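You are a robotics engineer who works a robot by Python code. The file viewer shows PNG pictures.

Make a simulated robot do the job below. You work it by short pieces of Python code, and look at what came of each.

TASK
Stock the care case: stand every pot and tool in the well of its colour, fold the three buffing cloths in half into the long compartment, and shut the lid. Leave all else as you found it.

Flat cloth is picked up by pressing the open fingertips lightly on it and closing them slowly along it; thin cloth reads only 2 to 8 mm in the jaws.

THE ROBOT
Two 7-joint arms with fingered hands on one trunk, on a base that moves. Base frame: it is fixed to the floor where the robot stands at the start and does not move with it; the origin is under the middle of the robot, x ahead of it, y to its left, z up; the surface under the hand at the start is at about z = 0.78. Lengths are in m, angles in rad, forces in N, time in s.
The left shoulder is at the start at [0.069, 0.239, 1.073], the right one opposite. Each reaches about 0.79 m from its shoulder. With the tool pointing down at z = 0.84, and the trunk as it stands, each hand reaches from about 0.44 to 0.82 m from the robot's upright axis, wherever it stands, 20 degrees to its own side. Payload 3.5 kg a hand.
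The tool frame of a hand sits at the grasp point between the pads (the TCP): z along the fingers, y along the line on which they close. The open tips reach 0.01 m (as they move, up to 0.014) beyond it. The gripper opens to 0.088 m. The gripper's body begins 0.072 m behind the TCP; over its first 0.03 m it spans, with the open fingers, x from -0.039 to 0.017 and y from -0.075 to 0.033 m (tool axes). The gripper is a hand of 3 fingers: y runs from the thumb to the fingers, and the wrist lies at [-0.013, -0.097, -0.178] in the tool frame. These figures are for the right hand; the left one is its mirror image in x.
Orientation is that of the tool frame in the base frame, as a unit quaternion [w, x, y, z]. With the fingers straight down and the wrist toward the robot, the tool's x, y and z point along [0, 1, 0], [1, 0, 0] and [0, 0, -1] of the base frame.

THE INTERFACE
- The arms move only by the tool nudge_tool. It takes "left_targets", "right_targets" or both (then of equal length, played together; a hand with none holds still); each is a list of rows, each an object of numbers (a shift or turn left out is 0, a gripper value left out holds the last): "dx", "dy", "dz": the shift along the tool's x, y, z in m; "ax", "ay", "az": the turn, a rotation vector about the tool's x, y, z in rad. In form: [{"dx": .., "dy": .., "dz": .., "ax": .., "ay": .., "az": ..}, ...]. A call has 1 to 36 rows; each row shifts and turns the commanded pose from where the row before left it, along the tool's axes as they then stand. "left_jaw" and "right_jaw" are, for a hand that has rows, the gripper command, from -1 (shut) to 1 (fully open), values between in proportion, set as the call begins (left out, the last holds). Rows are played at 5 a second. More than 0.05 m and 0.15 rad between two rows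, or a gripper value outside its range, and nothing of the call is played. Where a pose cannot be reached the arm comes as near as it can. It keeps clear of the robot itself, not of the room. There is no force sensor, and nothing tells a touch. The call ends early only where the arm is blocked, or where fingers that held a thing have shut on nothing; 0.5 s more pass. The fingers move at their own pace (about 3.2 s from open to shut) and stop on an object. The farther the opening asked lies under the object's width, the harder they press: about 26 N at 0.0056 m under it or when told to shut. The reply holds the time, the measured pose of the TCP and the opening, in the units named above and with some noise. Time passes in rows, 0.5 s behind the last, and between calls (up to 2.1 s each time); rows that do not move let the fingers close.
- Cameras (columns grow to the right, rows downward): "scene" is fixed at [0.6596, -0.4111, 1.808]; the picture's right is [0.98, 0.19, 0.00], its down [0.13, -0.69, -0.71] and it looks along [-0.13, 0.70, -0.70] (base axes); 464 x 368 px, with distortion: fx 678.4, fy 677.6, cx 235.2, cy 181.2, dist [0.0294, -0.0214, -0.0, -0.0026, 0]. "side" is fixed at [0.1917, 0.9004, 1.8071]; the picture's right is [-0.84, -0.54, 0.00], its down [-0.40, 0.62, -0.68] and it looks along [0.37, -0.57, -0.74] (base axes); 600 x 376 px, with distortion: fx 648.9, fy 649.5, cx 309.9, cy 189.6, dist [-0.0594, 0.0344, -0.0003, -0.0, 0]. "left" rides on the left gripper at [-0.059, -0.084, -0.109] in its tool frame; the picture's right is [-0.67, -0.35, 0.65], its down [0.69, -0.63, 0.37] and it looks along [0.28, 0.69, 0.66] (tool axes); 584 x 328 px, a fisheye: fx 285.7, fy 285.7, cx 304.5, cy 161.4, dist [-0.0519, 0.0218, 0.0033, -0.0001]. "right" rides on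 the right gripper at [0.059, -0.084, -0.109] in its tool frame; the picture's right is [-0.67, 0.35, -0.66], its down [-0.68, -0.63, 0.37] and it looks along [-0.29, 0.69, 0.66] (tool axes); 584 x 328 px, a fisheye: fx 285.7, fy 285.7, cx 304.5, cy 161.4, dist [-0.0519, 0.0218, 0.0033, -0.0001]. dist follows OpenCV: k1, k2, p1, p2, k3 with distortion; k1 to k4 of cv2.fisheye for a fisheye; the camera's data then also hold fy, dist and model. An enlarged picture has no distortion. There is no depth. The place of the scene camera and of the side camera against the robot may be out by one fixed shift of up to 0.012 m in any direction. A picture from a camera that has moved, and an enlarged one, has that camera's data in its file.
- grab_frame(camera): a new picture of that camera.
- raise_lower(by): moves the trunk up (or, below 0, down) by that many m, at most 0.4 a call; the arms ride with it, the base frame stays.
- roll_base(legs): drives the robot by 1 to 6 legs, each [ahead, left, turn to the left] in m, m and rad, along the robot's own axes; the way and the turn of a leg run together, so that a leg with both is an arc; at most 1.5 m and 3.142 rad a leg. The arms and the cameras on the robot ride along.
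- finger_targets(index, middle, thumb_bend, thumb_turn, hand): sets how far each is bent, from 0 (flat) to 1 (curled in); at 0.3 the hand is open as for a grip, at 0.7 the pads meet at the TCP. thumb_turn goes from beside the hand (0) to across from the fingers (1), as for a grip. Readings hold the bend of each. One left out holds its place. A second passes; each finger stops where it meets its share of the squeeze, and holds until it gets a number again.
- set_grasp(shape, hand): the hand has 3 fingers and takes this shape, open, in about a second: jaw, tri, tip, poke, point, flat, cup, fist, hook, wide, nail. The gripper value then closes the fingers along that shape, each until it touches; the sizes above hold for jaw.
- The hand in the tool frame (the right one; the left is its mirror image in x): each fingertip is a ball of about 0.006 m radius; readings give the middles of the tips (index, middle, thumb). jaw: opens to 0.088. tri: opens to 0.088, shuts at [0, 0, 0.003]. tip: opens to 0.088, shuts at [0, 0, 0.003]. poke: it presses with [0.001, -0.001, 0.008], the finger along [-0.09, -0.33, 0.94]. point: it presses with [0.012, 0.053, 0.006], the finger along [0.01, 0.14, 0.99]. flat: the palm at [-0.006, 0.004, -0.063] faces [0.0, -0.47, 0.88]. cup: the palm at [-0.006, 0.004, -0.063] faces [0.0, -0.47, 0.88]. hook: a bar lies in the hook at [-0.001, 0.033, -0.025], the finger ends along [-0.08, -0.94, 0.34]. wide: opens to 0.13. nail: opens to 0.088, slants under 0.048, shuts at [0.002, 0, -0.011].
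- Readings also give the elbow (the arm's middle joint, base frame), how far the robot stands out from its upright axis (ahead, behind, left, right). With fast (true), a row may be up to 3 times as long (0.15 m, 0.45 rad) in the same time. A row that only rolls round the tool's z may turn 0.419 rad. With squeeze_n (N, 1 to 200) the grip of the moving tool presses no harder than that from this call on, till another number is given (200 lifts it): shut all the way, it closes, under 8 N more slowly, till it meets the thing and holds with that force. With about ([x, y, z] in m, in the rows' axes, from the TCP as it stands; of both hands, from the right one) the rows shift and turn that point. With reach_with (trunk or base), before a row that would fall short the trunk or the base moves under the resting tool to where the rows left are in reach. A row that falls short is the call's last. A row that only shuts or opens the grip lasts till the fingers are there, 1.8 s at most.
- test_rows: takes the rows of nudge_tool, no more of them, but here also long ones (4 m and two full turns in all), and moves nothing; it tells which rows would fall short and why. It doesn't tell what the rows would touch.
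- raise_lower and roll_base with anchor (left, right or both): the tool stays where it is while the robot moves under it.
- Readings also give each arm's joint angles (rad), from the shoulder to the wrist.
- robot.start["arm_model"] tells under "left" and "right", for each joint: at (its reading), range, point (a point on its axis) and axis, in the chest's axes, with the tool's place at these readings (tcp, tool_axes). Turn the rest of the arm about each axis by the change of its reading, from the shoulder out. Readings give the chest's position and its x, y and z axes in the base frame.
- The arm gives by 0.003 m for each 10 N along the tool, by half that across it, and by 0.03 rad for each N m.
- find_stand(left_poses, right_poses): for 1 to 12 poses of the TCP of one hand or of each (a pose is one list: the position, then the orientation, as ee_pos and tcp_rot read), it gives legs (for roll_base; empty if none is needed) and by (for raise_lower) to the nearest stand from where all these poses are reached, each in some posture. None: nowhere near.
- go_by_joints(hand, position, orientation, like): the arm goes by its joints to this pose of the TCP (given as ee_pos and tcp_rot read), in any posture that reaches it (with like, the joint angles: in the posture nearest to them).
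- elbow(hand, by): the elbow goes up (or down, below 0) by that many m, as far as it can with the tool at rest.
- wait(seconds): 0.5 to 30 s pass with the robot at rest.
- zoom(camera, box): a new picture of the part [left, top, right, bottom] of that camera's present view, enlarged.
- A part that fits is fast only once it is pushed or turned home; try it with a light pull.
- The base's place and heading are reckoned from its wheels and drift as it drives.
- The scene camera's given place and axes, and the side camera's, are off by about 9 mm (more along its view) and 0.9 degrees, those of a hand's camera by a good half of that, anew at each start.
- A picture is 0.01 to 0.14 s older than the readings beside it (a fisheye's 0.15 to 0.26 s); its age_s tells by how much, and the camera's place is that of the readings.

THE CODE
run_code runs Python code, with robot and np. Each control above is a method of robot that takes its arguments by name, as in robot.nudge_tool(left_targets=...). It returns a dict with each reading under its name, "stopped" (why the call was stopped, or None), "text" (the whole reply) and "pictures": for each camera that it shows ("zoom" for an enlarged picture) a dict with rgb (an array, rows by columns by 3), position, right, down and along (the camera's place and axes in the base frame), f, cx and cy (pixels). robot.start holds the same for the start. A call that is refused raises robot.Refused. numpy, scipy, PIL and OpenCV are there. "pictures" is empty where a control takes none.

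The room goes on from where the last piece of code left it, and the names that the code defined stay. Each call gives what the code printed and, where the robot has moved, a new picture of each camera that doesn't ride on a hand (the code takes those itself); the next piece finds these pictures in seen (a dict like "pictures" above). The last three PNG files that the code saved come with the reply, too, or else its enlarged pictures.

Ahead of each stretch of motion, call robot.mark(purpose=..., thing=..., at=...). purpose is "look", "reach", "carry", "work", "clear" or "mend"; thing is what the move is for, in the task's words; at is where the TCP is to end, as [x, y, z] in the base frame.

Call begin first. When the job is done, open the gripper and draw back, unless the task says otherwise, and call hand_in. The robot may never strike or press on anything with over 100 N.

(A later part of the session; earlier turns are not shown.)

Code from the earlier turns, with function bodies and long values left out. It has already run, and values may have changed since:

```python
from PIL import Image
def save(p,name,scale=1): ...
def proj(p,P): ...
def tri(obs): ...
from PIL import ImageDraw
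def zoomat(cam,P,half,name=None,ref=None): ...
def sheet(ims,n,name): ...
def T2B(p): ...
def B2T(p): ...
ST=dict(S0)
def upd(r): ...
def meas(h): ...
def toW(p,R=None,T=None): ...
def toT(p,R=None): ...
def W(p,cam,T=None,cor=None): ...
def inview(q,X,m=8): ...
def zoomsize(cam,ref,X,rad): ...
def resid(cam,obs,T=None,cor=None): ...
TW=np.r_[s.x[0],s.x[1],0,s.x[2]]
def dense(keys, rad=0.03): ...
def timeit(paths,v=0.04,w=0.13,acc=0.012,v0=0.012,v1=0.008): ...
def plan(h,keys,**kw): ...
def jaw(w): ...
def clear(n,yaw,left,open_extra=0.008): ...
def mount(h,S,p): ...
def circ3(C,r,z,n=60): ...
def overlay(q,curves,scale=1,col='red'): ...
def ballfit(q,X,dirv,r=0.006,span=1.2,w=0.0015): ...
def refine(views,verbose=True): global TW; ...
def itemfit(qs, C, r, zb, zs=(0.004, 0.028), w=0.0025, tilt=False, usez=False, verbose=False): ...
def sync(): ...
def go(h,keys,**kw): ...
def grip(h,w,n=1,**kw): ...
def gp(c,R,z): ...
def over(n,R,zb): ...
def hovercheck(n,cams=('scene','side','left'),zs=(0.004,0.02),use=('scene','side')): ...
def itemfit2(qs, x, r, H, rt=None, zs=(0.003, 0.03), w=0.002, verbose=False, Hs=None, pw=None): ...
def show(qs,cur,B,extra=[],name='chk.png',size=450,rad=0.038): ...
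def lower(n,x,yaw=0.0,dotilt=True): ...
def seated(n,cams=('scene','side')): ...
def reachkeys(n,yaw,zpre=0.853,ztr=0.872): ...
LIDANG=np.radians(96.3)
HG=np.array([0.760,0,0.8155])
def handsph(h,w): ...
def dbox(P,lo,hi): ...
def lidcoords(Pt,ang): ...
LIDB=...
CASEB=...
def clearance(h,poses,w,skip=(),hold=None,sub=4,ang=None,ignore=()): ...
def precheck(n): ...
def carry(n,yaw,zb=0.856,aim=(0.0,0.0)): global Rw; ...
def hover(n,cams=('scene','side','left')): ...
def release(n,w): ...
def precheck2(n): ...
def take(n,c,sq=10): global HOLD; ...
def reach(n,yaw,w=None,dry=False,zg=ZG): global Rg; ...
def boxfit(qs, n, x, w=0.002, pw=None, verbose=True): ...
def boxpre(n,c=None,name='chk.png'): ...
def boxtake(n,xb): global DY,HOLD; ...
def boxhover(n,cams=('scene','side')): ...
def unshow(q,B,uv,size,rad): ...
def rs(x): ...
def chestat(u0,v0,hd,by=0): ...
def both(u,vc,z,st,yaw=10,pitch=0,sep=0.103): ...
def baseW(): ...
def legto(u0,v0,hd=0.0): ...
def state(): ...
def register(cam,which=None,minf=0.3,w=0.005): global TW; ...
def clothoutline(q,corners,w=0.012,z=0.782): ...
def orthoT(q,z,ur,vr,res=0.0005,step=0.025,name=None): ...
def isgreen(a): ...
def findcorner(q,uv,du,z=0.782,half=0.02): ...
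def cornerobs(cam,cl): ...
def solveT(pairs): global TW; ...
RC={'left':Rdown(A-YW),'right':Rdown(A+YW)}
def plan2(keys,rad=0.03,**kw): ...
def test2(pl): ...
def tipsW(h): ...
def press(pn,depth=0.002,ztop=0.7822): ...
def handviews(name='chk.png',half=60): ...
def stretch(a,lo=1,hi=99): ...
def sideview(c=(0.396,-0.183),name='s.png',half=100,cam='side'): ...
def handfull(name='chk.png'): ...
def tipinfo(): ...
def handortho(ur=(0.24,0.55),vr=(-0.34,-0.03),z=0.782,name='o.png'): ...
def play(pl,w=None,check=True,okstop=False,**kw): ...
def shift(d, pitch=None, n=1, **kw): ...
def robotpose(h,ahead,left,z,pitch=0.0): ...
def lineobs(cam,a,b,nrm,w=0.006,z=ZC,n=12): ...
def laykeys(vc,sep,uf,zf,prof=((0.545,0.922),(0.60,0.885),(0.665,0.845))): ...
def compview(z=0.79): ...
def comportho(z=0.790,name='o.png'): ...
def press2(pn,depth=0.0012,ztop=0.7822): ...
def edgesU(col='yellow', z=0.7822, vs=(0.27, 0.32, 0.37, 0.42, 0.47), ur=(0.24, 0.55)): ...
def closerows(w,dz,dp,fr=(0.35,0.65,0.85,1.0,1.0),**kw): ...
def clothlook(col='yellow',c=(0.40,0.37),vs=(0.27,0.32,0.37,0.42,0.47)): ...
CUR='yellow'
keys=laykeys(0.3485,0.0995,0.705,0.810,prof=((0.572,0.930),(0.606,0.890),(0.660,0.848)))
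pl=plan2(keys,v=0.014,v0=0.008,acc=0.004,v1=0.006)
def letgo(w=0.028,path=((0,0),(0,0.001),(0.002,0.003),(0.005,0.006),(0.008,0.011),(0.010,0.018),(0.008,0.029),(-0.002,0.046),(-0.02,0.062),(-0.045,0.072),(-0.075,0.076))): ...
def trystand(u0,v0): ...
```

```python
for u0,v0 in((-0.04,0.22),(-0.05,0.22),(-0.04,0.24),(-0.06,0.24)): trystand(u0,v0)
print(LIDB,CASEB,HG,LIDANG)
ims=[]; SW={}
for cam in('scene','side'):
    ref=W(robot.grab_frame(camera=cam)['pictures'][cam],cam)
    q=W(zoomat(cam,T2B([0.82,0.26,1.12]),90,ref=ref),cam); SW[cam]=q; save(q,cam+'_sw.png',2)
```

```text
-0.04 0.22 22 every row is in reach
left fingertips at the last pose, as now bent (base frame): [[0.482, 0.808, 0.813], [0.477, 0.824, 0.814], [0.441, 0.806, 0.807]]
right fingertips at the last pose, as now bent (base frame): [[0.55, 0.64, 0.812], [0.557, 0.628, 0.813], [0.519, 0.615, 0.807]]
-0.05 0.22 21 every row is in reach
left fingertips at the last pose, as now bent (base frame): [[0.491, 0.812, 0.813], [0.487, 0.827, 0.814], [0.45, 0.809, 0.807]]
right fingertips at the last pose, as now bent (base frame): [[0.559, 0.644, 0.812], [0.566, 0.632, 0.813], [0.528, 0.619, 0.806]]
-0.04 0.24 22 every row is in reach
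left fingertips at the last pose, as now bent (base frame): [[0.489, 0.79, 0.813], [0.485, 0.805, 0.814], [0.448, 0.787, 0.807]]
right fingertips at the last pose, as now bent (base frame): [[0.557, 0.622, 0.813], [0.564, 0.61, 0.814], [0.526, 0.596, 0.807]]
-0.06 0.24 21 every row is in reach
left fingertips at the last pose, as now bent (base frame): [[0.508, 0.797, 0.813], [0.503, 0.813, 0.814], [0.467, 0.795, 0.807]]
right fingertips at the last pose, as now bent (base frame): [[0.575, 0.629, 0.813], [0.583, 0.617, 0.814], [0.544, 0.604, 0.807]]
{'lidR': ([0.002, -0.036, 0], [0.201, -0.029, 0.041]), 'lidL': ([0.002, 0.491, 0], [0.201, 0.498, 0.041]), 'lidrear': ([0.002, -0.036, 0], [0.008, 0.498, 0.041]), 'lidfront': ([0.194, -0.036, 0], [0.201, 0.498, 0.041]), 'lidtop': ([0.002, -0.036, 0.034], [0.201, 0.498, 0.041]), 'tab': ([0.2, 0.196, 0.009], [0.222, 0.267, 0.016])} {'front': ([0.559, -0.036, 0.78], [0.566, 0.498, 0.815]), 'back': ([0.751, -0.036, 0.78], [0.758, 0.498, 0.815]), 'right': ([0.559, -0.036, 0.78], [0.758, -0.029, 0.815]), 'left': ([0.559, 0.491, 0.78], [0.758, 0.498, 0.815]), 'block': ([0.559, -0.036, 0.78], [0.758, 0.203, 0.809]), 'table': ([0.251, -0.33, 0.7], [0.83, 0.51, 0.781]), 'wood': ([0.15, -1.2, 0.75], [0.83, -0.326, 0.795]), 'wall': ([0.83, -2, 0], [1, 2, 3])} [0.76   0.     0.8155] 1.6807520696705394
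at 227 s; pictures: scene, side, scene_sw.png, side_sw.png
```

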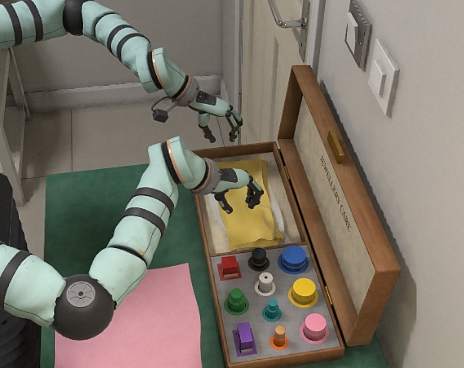

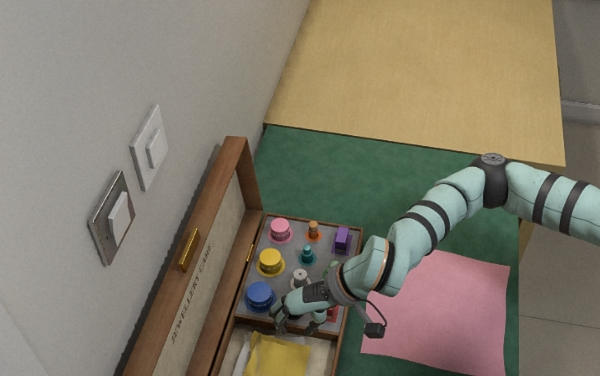

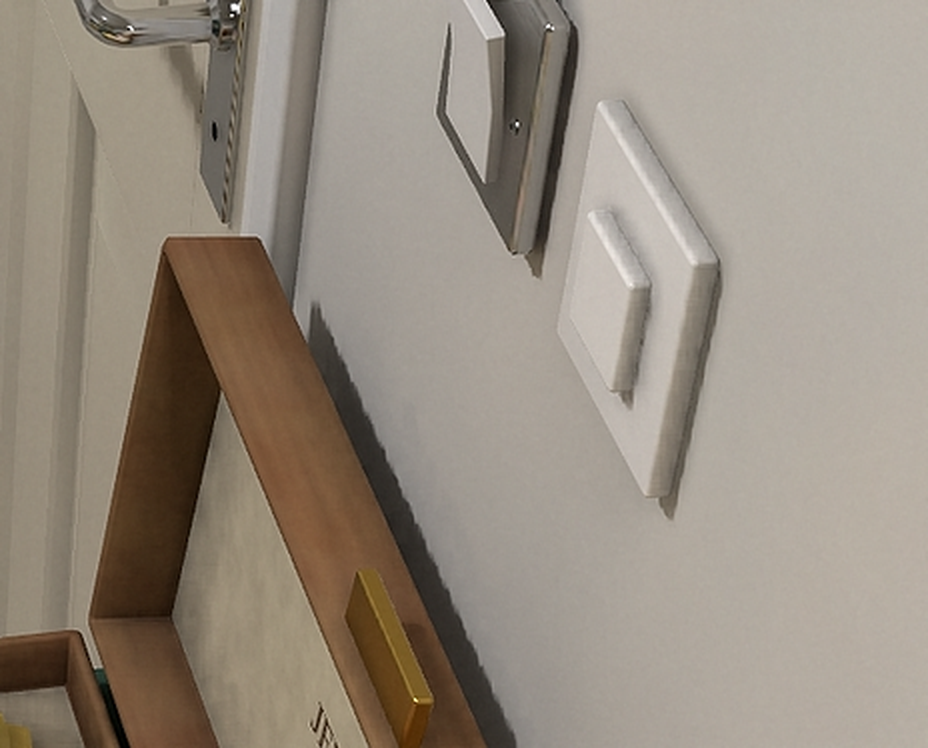

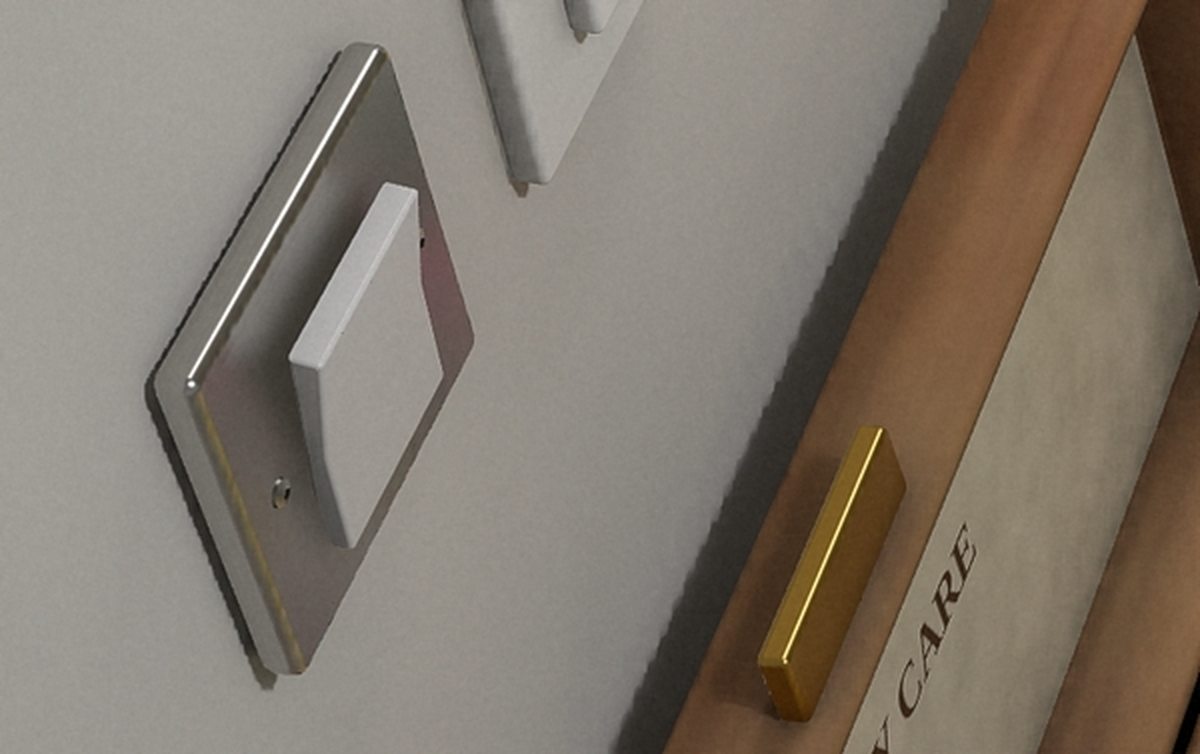

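```python
for nm,a,b in(('metal LR',(512,252),(474,342)),('metal LL',(436,108),(300,672)),('white LL',(558,332),(545,181)),('rock LR',(487,183),(443,376)),('rock UR',(490,38),(417,190)),('tab tip L front',(358,572),(785,665)),('tab tip R front',(418,705),(884,428))):
    X=tri([(SW['scene'],np.array(a)/2),(SW['side'],np.array(b)/2)]); print(nm,B2T(X[0]),np.round(X[1],4))
leg=legto(-0.045,0.225); print(leg)
robot.mark(purpose='reach',thing='pink buffing cloth',at=[float(x) for x in T2B([0.398,0.194,0.79])])
r=upd(robot.roll_base(legs=[leg])); state(); handfull()
```

```text
metal LR [0.8359 0.2799 1.1519] [0.0008 0.0008]
metal LL [0.8353 0.3636 1.1537] [0.0005 0.0005]
white LL [0.8378 0.2362 1.1516] [0.0003 0.0003]
rock LR [0.8315 0.2996 1.1658] [0.001 0.001]
rock UR [0.825  0.2992 1.2207] [0.0011 0.0011]
tab tip L front [0.793  0.2655 1.0348] [0.0003 0.0003]
tab tip R front [0.7938 0.1966 1.0344] [0.0006 0.0006]
[-0.028467482424972972, -0.1313183970979866, -0.0016188350580944033]
base [-0.0412  0.2259] 0.0036 chest 1.0762 t 227.8
left [0.6001 0.311  0.8882] yaw -10.4 w 0.026 q [1.466, 0.855, -1.122, 1.702, 1.119, -1.363, 1.489] el [0.328 0.6   1.043]
right [0.5989 0.1138 0.8863] yaw 10.0 w 0.025 q [1.333, 0.85, -0.944, 1.726, 1.112, -1.452, 1.4] el [ 0.317 -0.151  1.013]
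at 228 s; pictures: scene, side, chk.png
```

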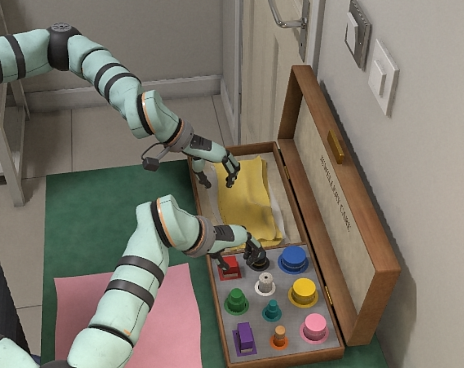

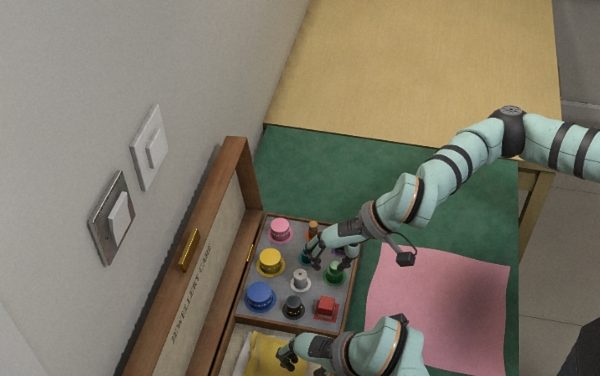

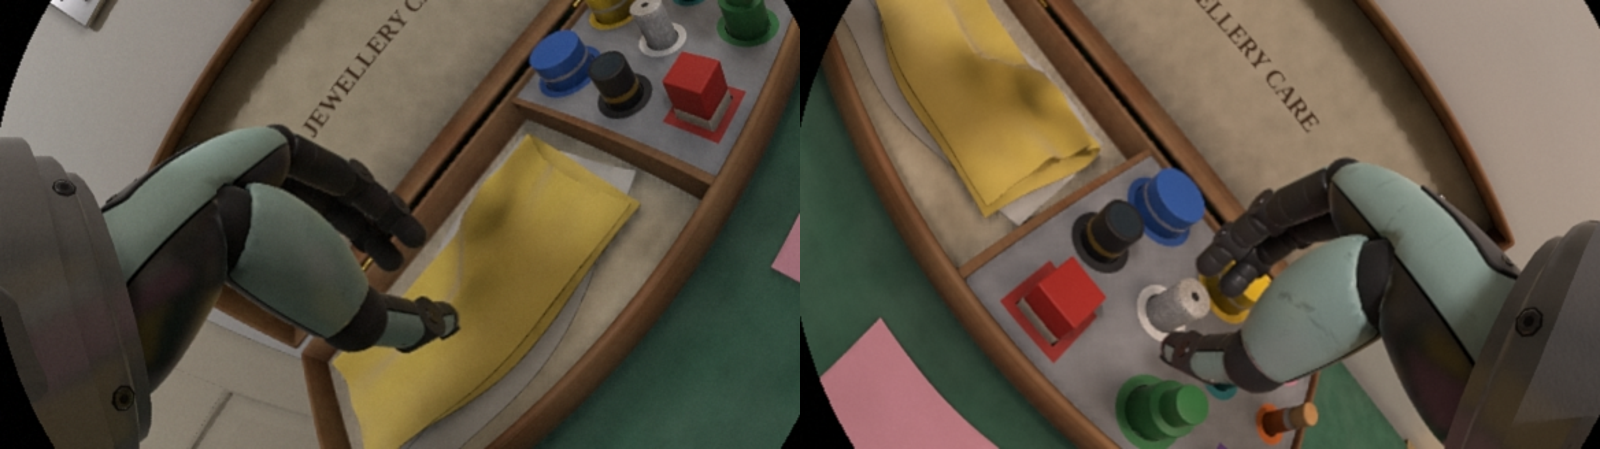

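```python
pairs=[(c,cornerobs(c,['pink'])) for c in('right','left')]
for cam in('left','right'):
    for nm,a,b,nr in(('far',(0.751,0.23),(0.751,0.32),(1,0)),('far2',(0.751,0.38),(0.751,0.47),(1,0)),('left',(0.58,0.4943),(0.70,0.4943),(0,1)),('div',(0.575,0.2046),(0.61,0.2046),(0,1))):
        o=lineobs(cam,a,b,nr)
        if o is not None: print(cam,nm,(o[2]*1e3).round(1))
edgesU('pink',vs=(-0.006,0.044,0.094,0.144,0.194))
q=sideview((0.40,0.094),cam='side',half=90); orthoT(q,0.7822,(0.24,0.55),(-0.06,0.25),res=0.0004,step=0.05,name='o.png')
```

```text
right pink (0.5227, 0.2147) [ -0.2 -10.5]
left pink (0.5227, 0.2147) [  0.8 -10. ]
left far [-1.  -1.  -1.  -1.  -0.9 -0.9 -0.9 -0.9 -0.9 -0.8 -0.9 -0.8]
left far2 [-0.7 -0.5  1.6  5.5  2.3  4.8 -2.   0.1 -4.4 -2.5 -0.5]
left div [-5.  -1.1 -2.4 -2.9  3.5 -2.7  4.8 -2.2 -4.9  2.6 -2.8 -1.6]
right far [-2.9 -2.8 -2.8 -2.8 -2.8 -2.8 -2.7 -2.7 -2.7 -2.7 -2.7 -2.6]
right div [-5.5 -5.4 -5.4 -5.4 -5.4 -5.4 -5.5 -5.5 -5.5 -5.5 -5.5 -5.5]
scene  nan 0.5185 | nan 0.5230 | 0.2745 0.5285 | 0.2770 0.5245 | 0.2745 0.5230
side   0.2715 0.5195 | 0.2770 0.5250 | 0.2765 0.5300 | 0.2795 0.5265 | 0.2765 nan
left      -      -   |    -      -   |    -      -   |    -      -   | nan 0.5235
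right     -      -   |    -      -   |    -      -   | nan 0.5235 | 0.4665 0.5225
at 228 s; pictures: s.png, o.png
```

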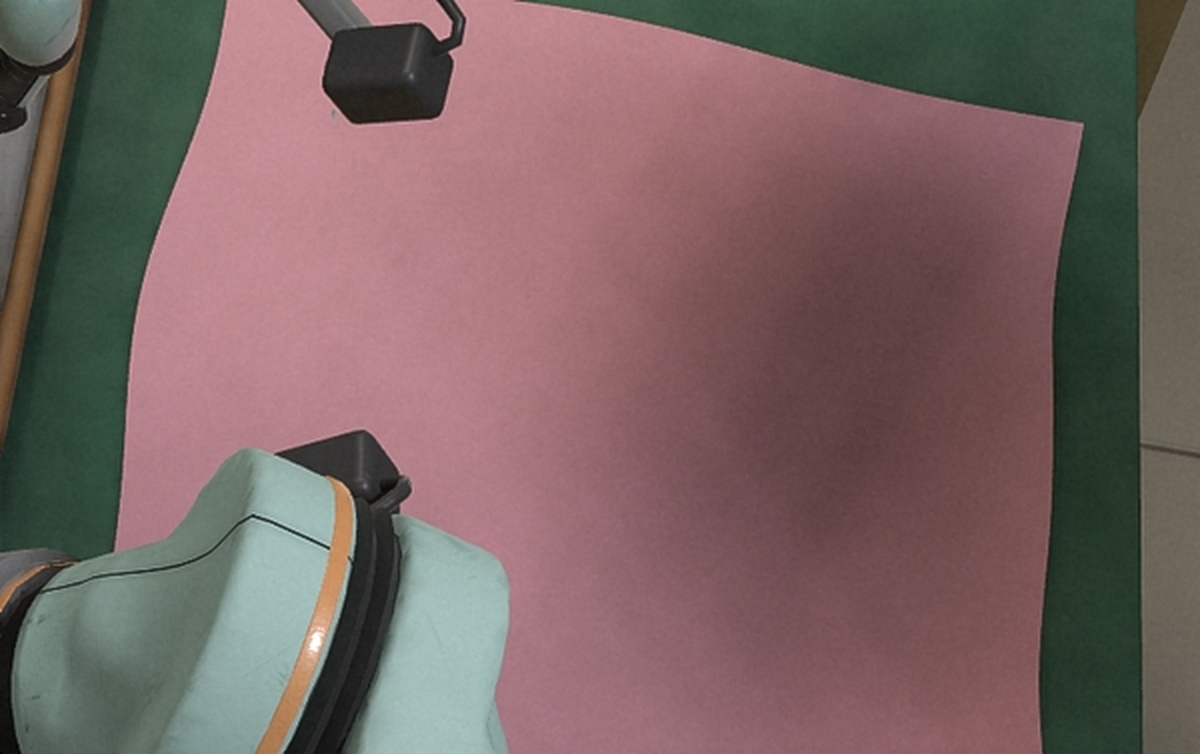

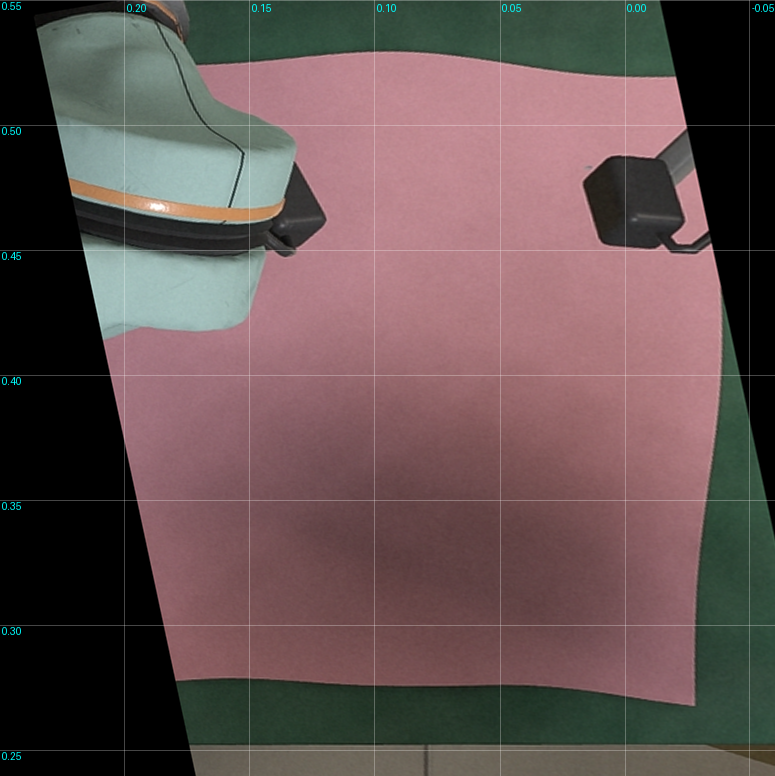

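```python
solveT(pairs); 
for cam in('left','right'):
    for nm,a,b,nr in(('far',(0.751,0.23),(0.751,0.32),(1,0)),('left',(0.58,0.4943),(0.70,0.4943),(0,1)),('div',(0.575,0.2046),(0.61,0.2046),(0,1))):
        o=lineobs(cam,a,b,nr)
        if o is not None: print(cam,nm,(o[2]*1e3).round(1))
print(robot.test_rows(left_targets=[{'dx':0}],right_targets=[{'dx':0}])['text'])
for h in('left','right'):
    print(h,toT(T2B(tipsW(h)[0]),np.eye(3))[0], ST[h+'_ee_pos'])
    p=robot.grab_frame(camera=h)['pictures'][h]; P,R=meas(h); print('cam in tool',R.T@(np.array(p['position'])-P))
ims=[]
for h in('left','right'):
    ref=W(robot.grab_frame(camera='scene')['pictures']['scene'],'scene'); q=W(zoomat('scene',toW(meas(h)[0]),30,ref=ref),'scene'); im=Image.fromarray(q['rgb']); d=ImageDraw.Draw(im)
    for X in T2B(tipsW(h)):
        x,y=proj(q,X)[0]; d.ellipse([x-3,y-3,x+3,y+3],outline='red')
    ims.append(im)
sheet(ims,2,'chk.png')
```

```text
reg [-0.0039  0.0091 -0.    ] [ 0.3 -0.8  0.6  0.3 -0. ]
left far [-1.5 -1.5 -1.5 -1.4 -1.4 -1.4 -1.4 -1.4 -1.4 -1.4 -1.3 -1.4]
left div [0.2 0.5 0.5 0.5 0.5 0.5 0.5 0.5 0.5 0.5 0.5 0.5]
right far [-3.2 -3.2 -3.2 -3.1 -3.1 -3.1 -3.1 -3.1 -3.  -3.  -3.  -3. ]
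right div [-2.7 -2.7 -2.7 -2.7 -2.7 -2.7 -2.7 -2.7 -2.7 -2.7 -2.7 -2.7]
every row is in reach
left fingertips at the last pose, as now bent (base frame): [[0.463, 0.511, 0.886], [0.459, 0.527, 0.887], [0.422, 0.509, 0.88]]
right fingertips at the last pose, as now bent (base frame): [[0.529, 0.344, 0.885], [0.536, 0.332, 0.886], [0.498, 0.319, 0.879]]
left [0.464  0.5069 0.8879] [0.4425, 0.5088, 0.8884]
cam in tool [-0.0592 -0.0837 -0.1095]
right [0.5297 0.3404 0.8867] [0.5144, 0.3252, 0.8865]
cam in tool [ 0.0592 -0.0835 -0.109 ]
at 228 s; pictures: scene, side, chk.png
```

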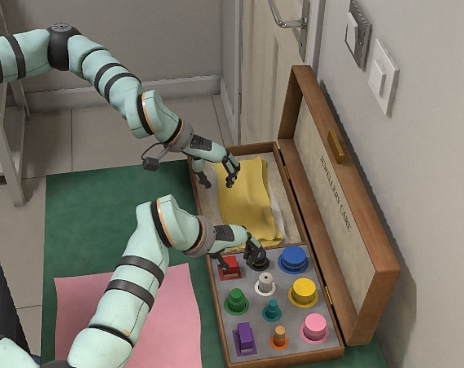

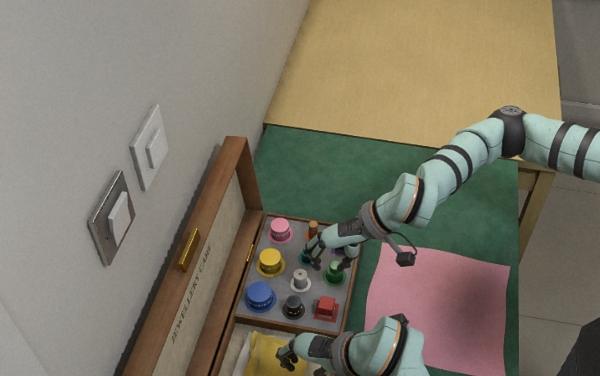

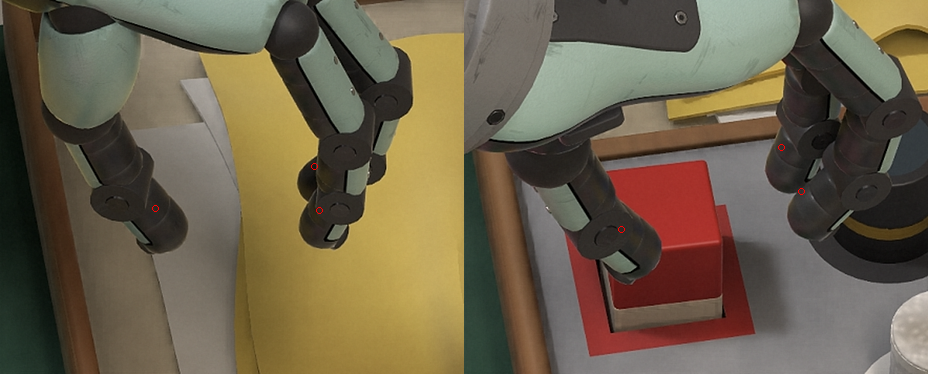

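```python
TW[:2]-=np.array([-0.0039,0.0091])
pn={'left':(0.3995,0.193),'right':(0.3955,-0.005)}
keys={'left':[(T2B([0.49,0.25,0.895]),RC['left'],0.04),(T2B([pn['left'][0]+0.005,pn['left'][1],0.85]),RC['left'],0.03),(T2B([*pn['left'],0.806]),RC['left'],0.02)],
      'right':[(T2B([0.49,0.052,0.895]),RC['right'],0.04),(T2B([pn['right'][0]+0.005,pn['right'][1],0.85]),RC['right'],0.03),(T2B([*pn['right'],0.806]),RC['right'],0.02)]}
pl=plan2(keys,v=0.035,v0=0.012,v1=0.006)
for h in pl: print(h,len(pl[h]),clearance(h,pl[h],0.088))
play(pl,w=0.088,okstop=True); tipinfo(); state()
handortho((0.24,0.55),(-0.06,0.25),name='h.png'); edgesU('pink',vs=(-0.006,0.044,0.094,0.144,0.194))
```

```text
left 10 [('table', 15), ('front', 56), ('block', 77), ('red', 84)]
right 10 [('table', 15), ('green', 41), ('white', 47), ('front', 54)]
left 10 rows t 230.9 tcpT [0.4012 0.1963 0.8049] err mm [ 0.4  3.8 -1.1] rot [-0.007 -0.002 -0.002] w 0.0866 elbow [0.35 0.51 1.01]
right 10 rows t 230.9 tcpT [ 0.3954 -0.0022  0.8065] err mm [-1.1  2.6  0.5] rot [-0.004 -0.003  0.002] w 0.0831 elbow [ 0.17 -0.28  1.03]
left 0.0866 [[-0.0045, 0.0495, 0.002], [0.0103, 0.0501, 0.0032], [0.0001, -0.0506, 0.0015]] bottoms [0.797  0.7957 0.7974]
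right 0.0831 [[0.0053, 0.0486, 0.0025], [-0.0082, 0.0494, 0.0037], [-0.0004, -0.0506, 0.0006]] bottoms [0.798  0.7969 0.7999]
base [-0.0412  0.2259] 0.0036 chest 1.0762 t 230.9
left [0.4012 0.1963 0.8049] yaw -10.1 w 0.0866 q [1.501, 0.538, -1.393, 2.054, 1.255, -1.906, 2.29] el [0.351 0.511 1.01 ]
right [ 0.3954 -0.0022  0.8065] yaw 10.1 w 0.0831 q [0.829, 1.415, -0.88, 2.424, 1.044, -1.356, 1.588] el [ 0.173 -0.284  1.034]
scene  nan 0.5185 | nan 0.5230 | nan 0.5285 | nan 0.5245 | 0.2745 0.5230
side   0.2710 0.5200 | nan 0.5250 | nan 0.5300 | nan 0.5265 | nan 0.5245
left      -      -   | nan nan | nan 0.5295 | 0.2805 0.5260 | nan nan
right  nan nan | 0.2760 0.5230 | nan 0.5270 | nan 0.5235 | nan nan
at 231 s; pictures: scene, side, h.png
```

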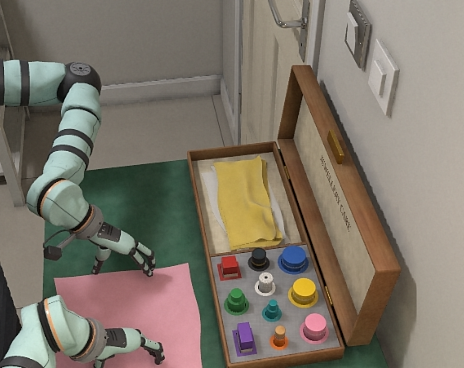

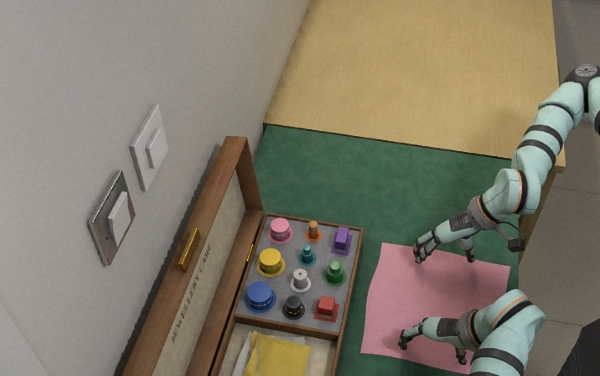

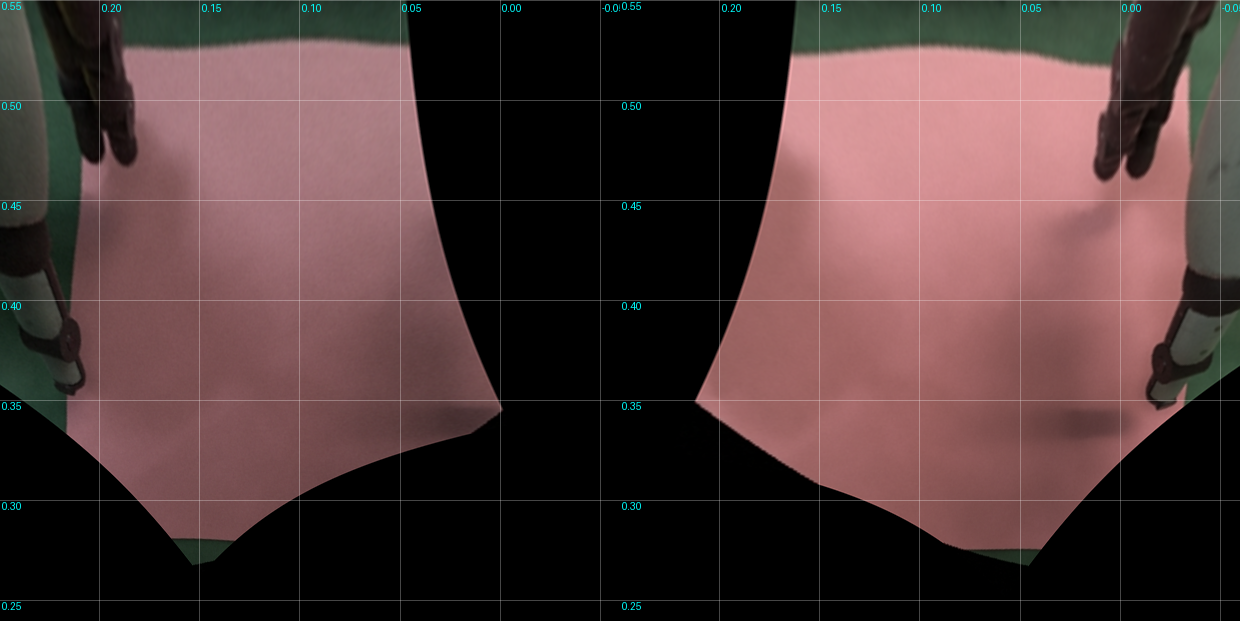

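```python
TW[:3]+=T2B([0,0.0015,0])
pn={'left':(0.3998,0.1925),'right':(0.3955,-0.0055)}
ST['left_fingertips']=[[-0.0045,0.0495,0.0021],[0.0103,0.0501,0.0033],[0.0001,-0.0503,0.0014]]
ST['right_fingertips']=[[0.0055,0.049,0.0024],[-0.009,0.0494,0.0035],[0.0,-0.050,0.0013]]
press2(pn,depth=0.0013); state()
edgesU('pink',vs=(-0.006,0.044,0.094,0.144,0.194)); handviews()
```

```text
left pitch 0.018924302788844622 off [-0.0012 -0.0024 -0.0024] z 0.7892514715280311
right pitch 0.022132796780684104 off [-0.0013 -0.0024 -0.0024] z 0.7893060514881122
left 3 rows t 232.7 tcpT [0.3995 0.1931 0.7901] err mm [-0.5  0.4  0.9] rot [ 0.004 -0.001 -0.002] w 0.0864 elbow [0.35 0.51 1.  ]
right 3 rows t 232.7 tcpT [ 0.3964 -0.005   0.7896] err mm [0.6 0.8 0.3] rot [-0.003  0.002  0.002] w 0.0833 elbow [ 0.17 -0.28  1.02]
left 0.0864 [[-0.0045, 0.0495, 0.002], [0.0089, 0.0508, 0.0035], [0.0001, -0.0506, 0.0015]] bottoms [0.7831 0.7817 0.7816]
right 0.0833 [[0.0053, 0.0486, 0.0025], [-0.0082, 0.0494, 0.0037], [-0.0002, -0.0513, 0.0008]] bottoms [0.782  0.7809 0.7819]
base [-0.0412  0.2274] 0.0036 chest 1.0762 t 232.7
left [0.3995 0.1931 0.7901] yaw -10.1 w 0.0864 q [1.478, 0.504, -1.422, 2.03, 1.199, -1.909, 2.302] el [0.349 0.505 0.999]
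right [ 0.3964 -0.005   0.7896] yaw 10.1 w 0.0833 q [0.771, 1.401, -0.887, 2.4, 0.944, -1.3, 1.576] el [ 0.167 -0.284  1.024]
scene  nan 0.5185 | nan 0.5230 | nan 0.5285 | nan 0.5245 | 0.2745 0.5230
side   0.2715 0.5195 | 0.2780 0.5245 | nan 0.5300 | nan 0.5265 | nan 0.5245
left      -      -   | nan nan | nan 0.5285 | 0.2795 0.5250 | nan nan
right  nan nan | 0.2765 0.5230 | nan 0.5270 | nan 0.5235 |    -      -
at 233 s; pictures: scene, side, chk.png
```

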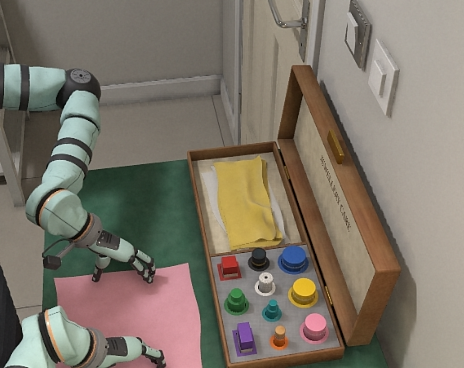

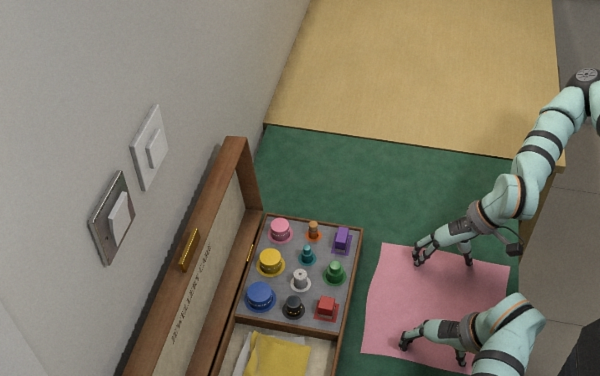

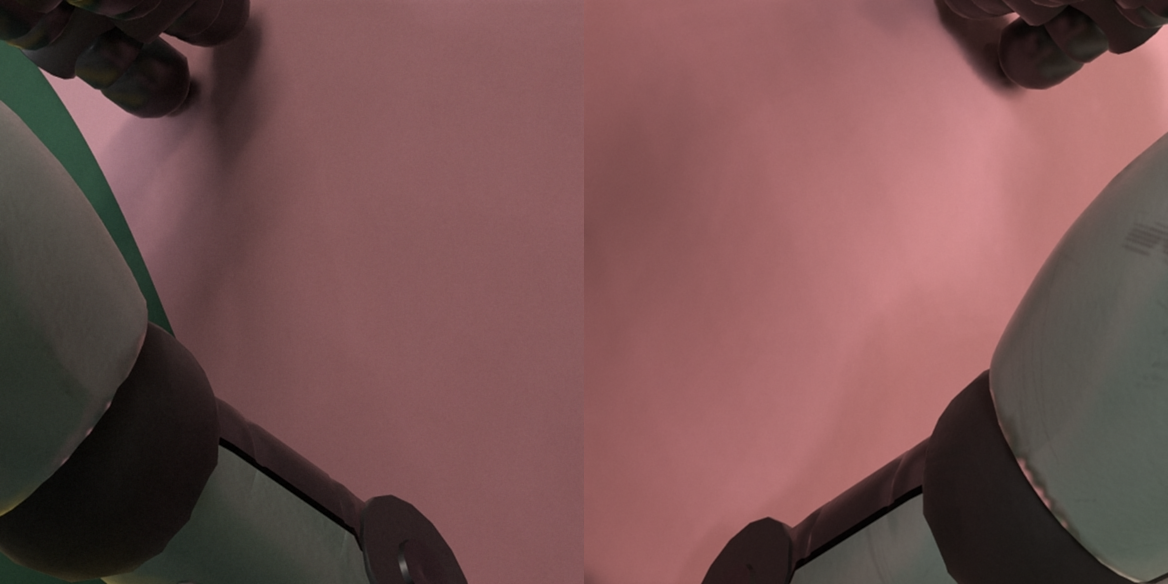

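```python
robot.mark(purpose='reach',thing='pink buffing cloth (pinch its midline)',at=[float(x) for x in T2B([*pn['left'],0.79])])
closerows(0.002,{'left':0.0009,'right':0.0008},{'left':-0.017,'right':-0.017},fr=(0.35,0.65,0.85,1.0,1,1,1,1,1,1),squeeze_n=20)
def clothlook2():
    edgesU('pink',vs=(-0.006,0.044,0.094,0.144,0.194)); q=sideview((0.40,0.094),cam='side',half=100); handviews(); handortho((0.24,0.55),(-0.06,0.25),name='h.png'); return q
q=clothlook2()
```

```text
left 10 rows t 235.2 tcpT [0.4005 0.1923 0.7914] err mm [ 1.2 -0.3  0.4] rot [-0.001 -0.     0.008] w 0.0338 elbow [0.35 0.5  1.  ]
right 10 rows t 235.2 tcpT [ 0.3974 -0.0049  0.7907] err mm [0.9 0.5 0.3] rot [ 0.001 -0.008  0.   ] w 0.0531 elbow [ 0.17 -0.28  1.02]
left 0.0338 [[-0.0051, 0.0225, 0.0039], [0.0087, 0.0245, 0.0028], [-0.0003, -0.0229, 0.0019]] bottoms [0.7816 0.7827 0.7834]
right 0.0531 [[0.0056, 0.0446, 0.0033], [-0.0098, 0.0247, 0.0046], [0.0004, -0.0288, 0.002]] bottoms [0.7818 0.7804 0.7825]
scene  nan 0.5095 | nan 0.5120 | nan 0.5160 | nan 0.5105 | 0.2750 0.5060
side   0.2845 0.4945 | nan 0.5025 | nan 0.5075 | nan 0.5045 | nan 0.5035
left      -      -   | nan nan | nan 0.4975 | 0.2815 0.4965 | nan nan
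right  nan nan | 0.2865 0.4870 | nan 0.4935 | nan 0.4905 |    -      -
at 238 s; pictures: scene, side, s.png, chk.png, h.png
```

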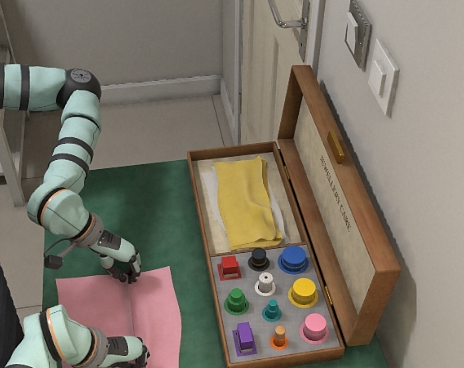

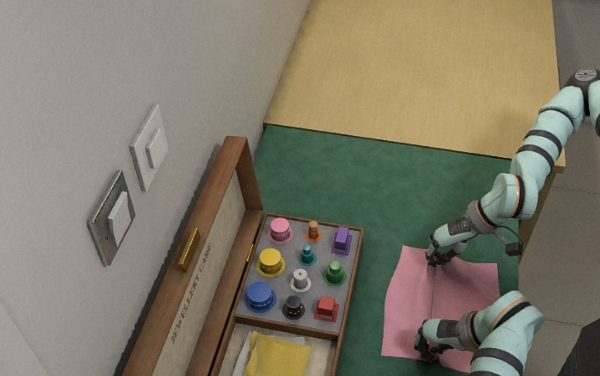

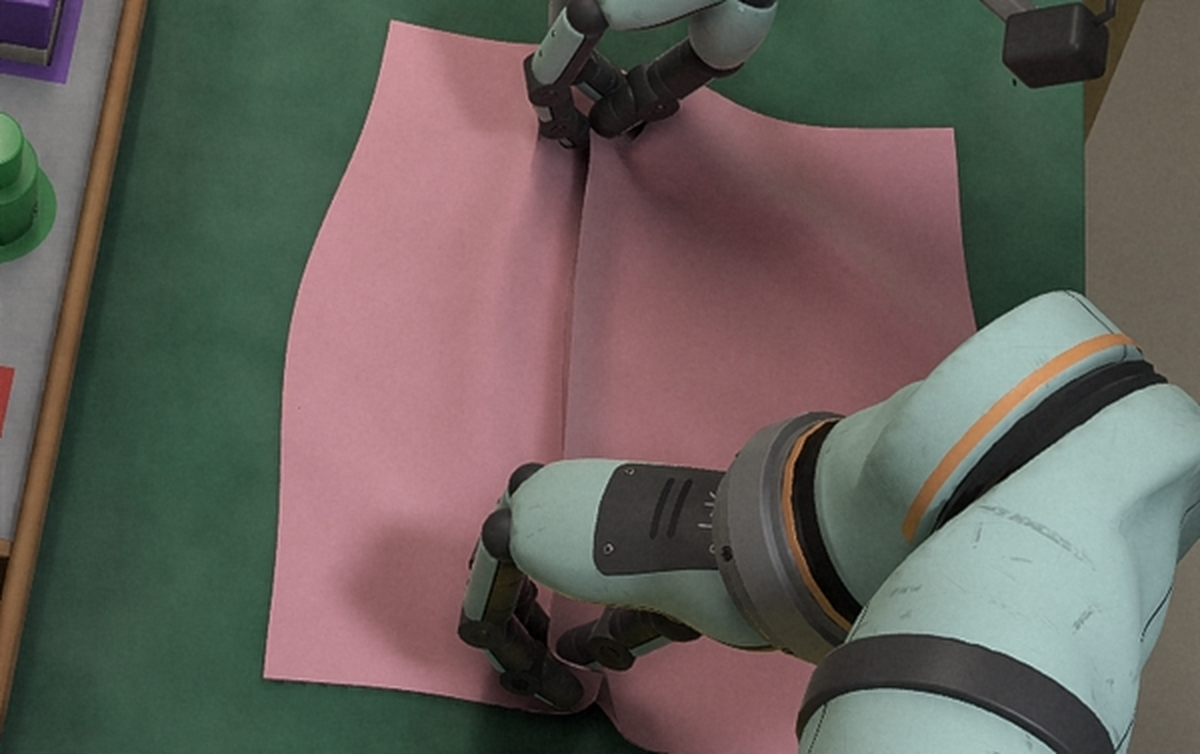

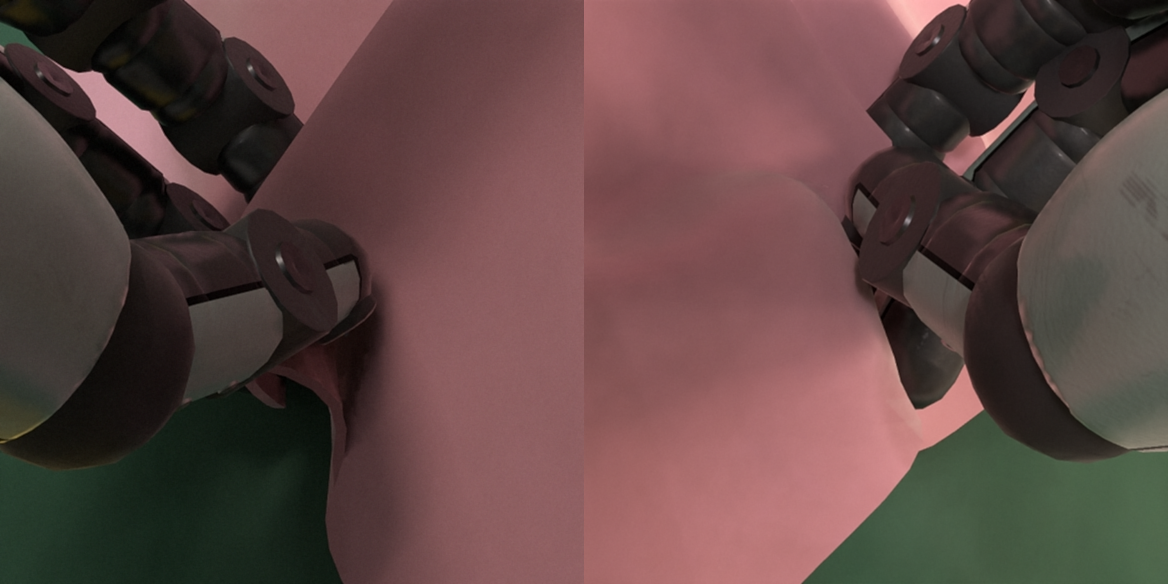

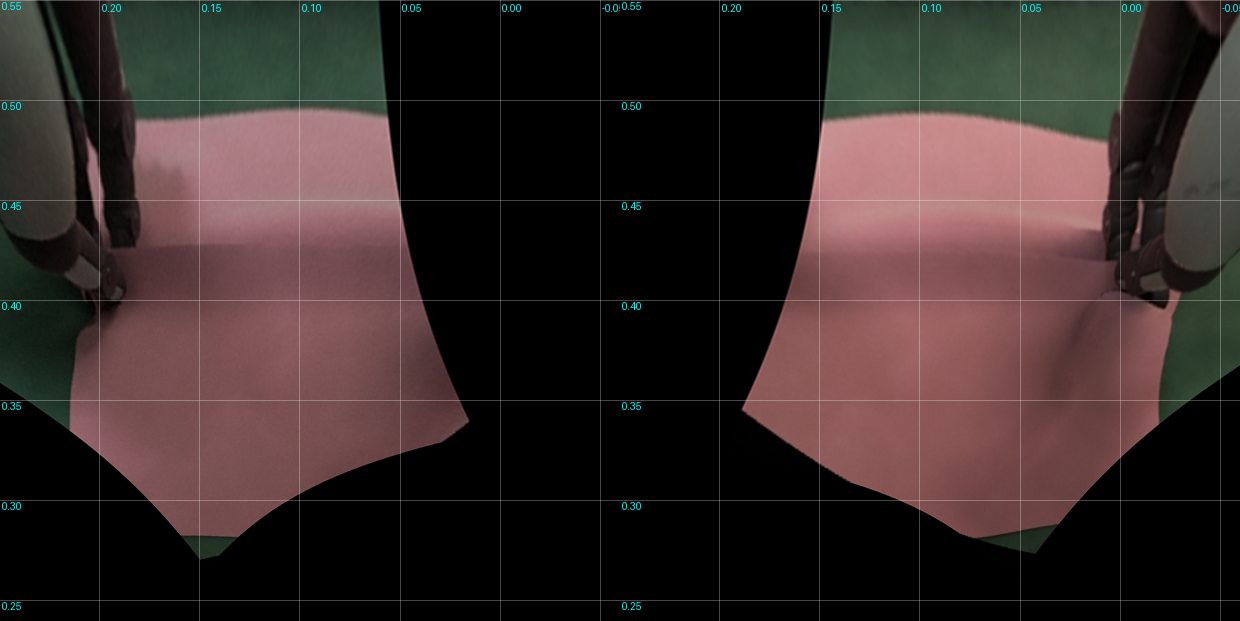

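```python
print(robot.test_rows(left_targets=[{'dx':0}],right_targets=[{'dx':0}])['text'])
edgesU('pink',vs=(-0.006,0.044,0.094,0.144,0.194))
ims=[]
for cam in('side','scene'):
    ref=W(robot.grab_frame(camera=cam)['pictures'][cam],cam)
    for h in('left','right'):
        try: ims.append(Image.fromarray(zoomat(cam,toW(meas(h)[0]),40,ref=ref)['rgb']).resize((600,430)))
        except Exception as e: print(cam,h,e)
sheet(ims,2,'chk.png')
q=W(robot.grab_frame(camera='side')['pictures']['side'],'side'); q2=W(robot.grab_frame(camera='scene')['pictures']['scene'],'scene')
sheet([orthoT(x,0.7822,(0.24,0.55),(-0.06,0.25),step=0.05) for x in(q,q2)],2,'o.png'); handfull('h.png')
```

```text
every row is in reach
left fingertips at the last pose, as now bent (base frame): [[0.314, 0.321, 0.788], [0.299, 0.333, 0.788], [0.301, 0.32, 0.791]]
right fingertips at the last pose, as now bent (base frame): [[0.383, 0.152, 0.788], [0.37, 0.128, 0.791], [0.376, 0.145, 0.794]]
scene     -      -   | nan 0.4880 | nan 0.4945 | nan 0.4905 | 0.2770 0.4870
side   0.2920 0.4805 | 0.2870 0.4900 | nan 0.4960 | nan 0.4920 | nan 0.4885
left      -      -   | nan nan | nan 0.4950 | 0.2825 0.4910 | nan nan
right  nan nan | 0.2865 0.4870 | nan 0.4935 | nan 0.4895 |    -      -
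at 238 s; pictures: scene, side, chk.png, o.png, h.png
```

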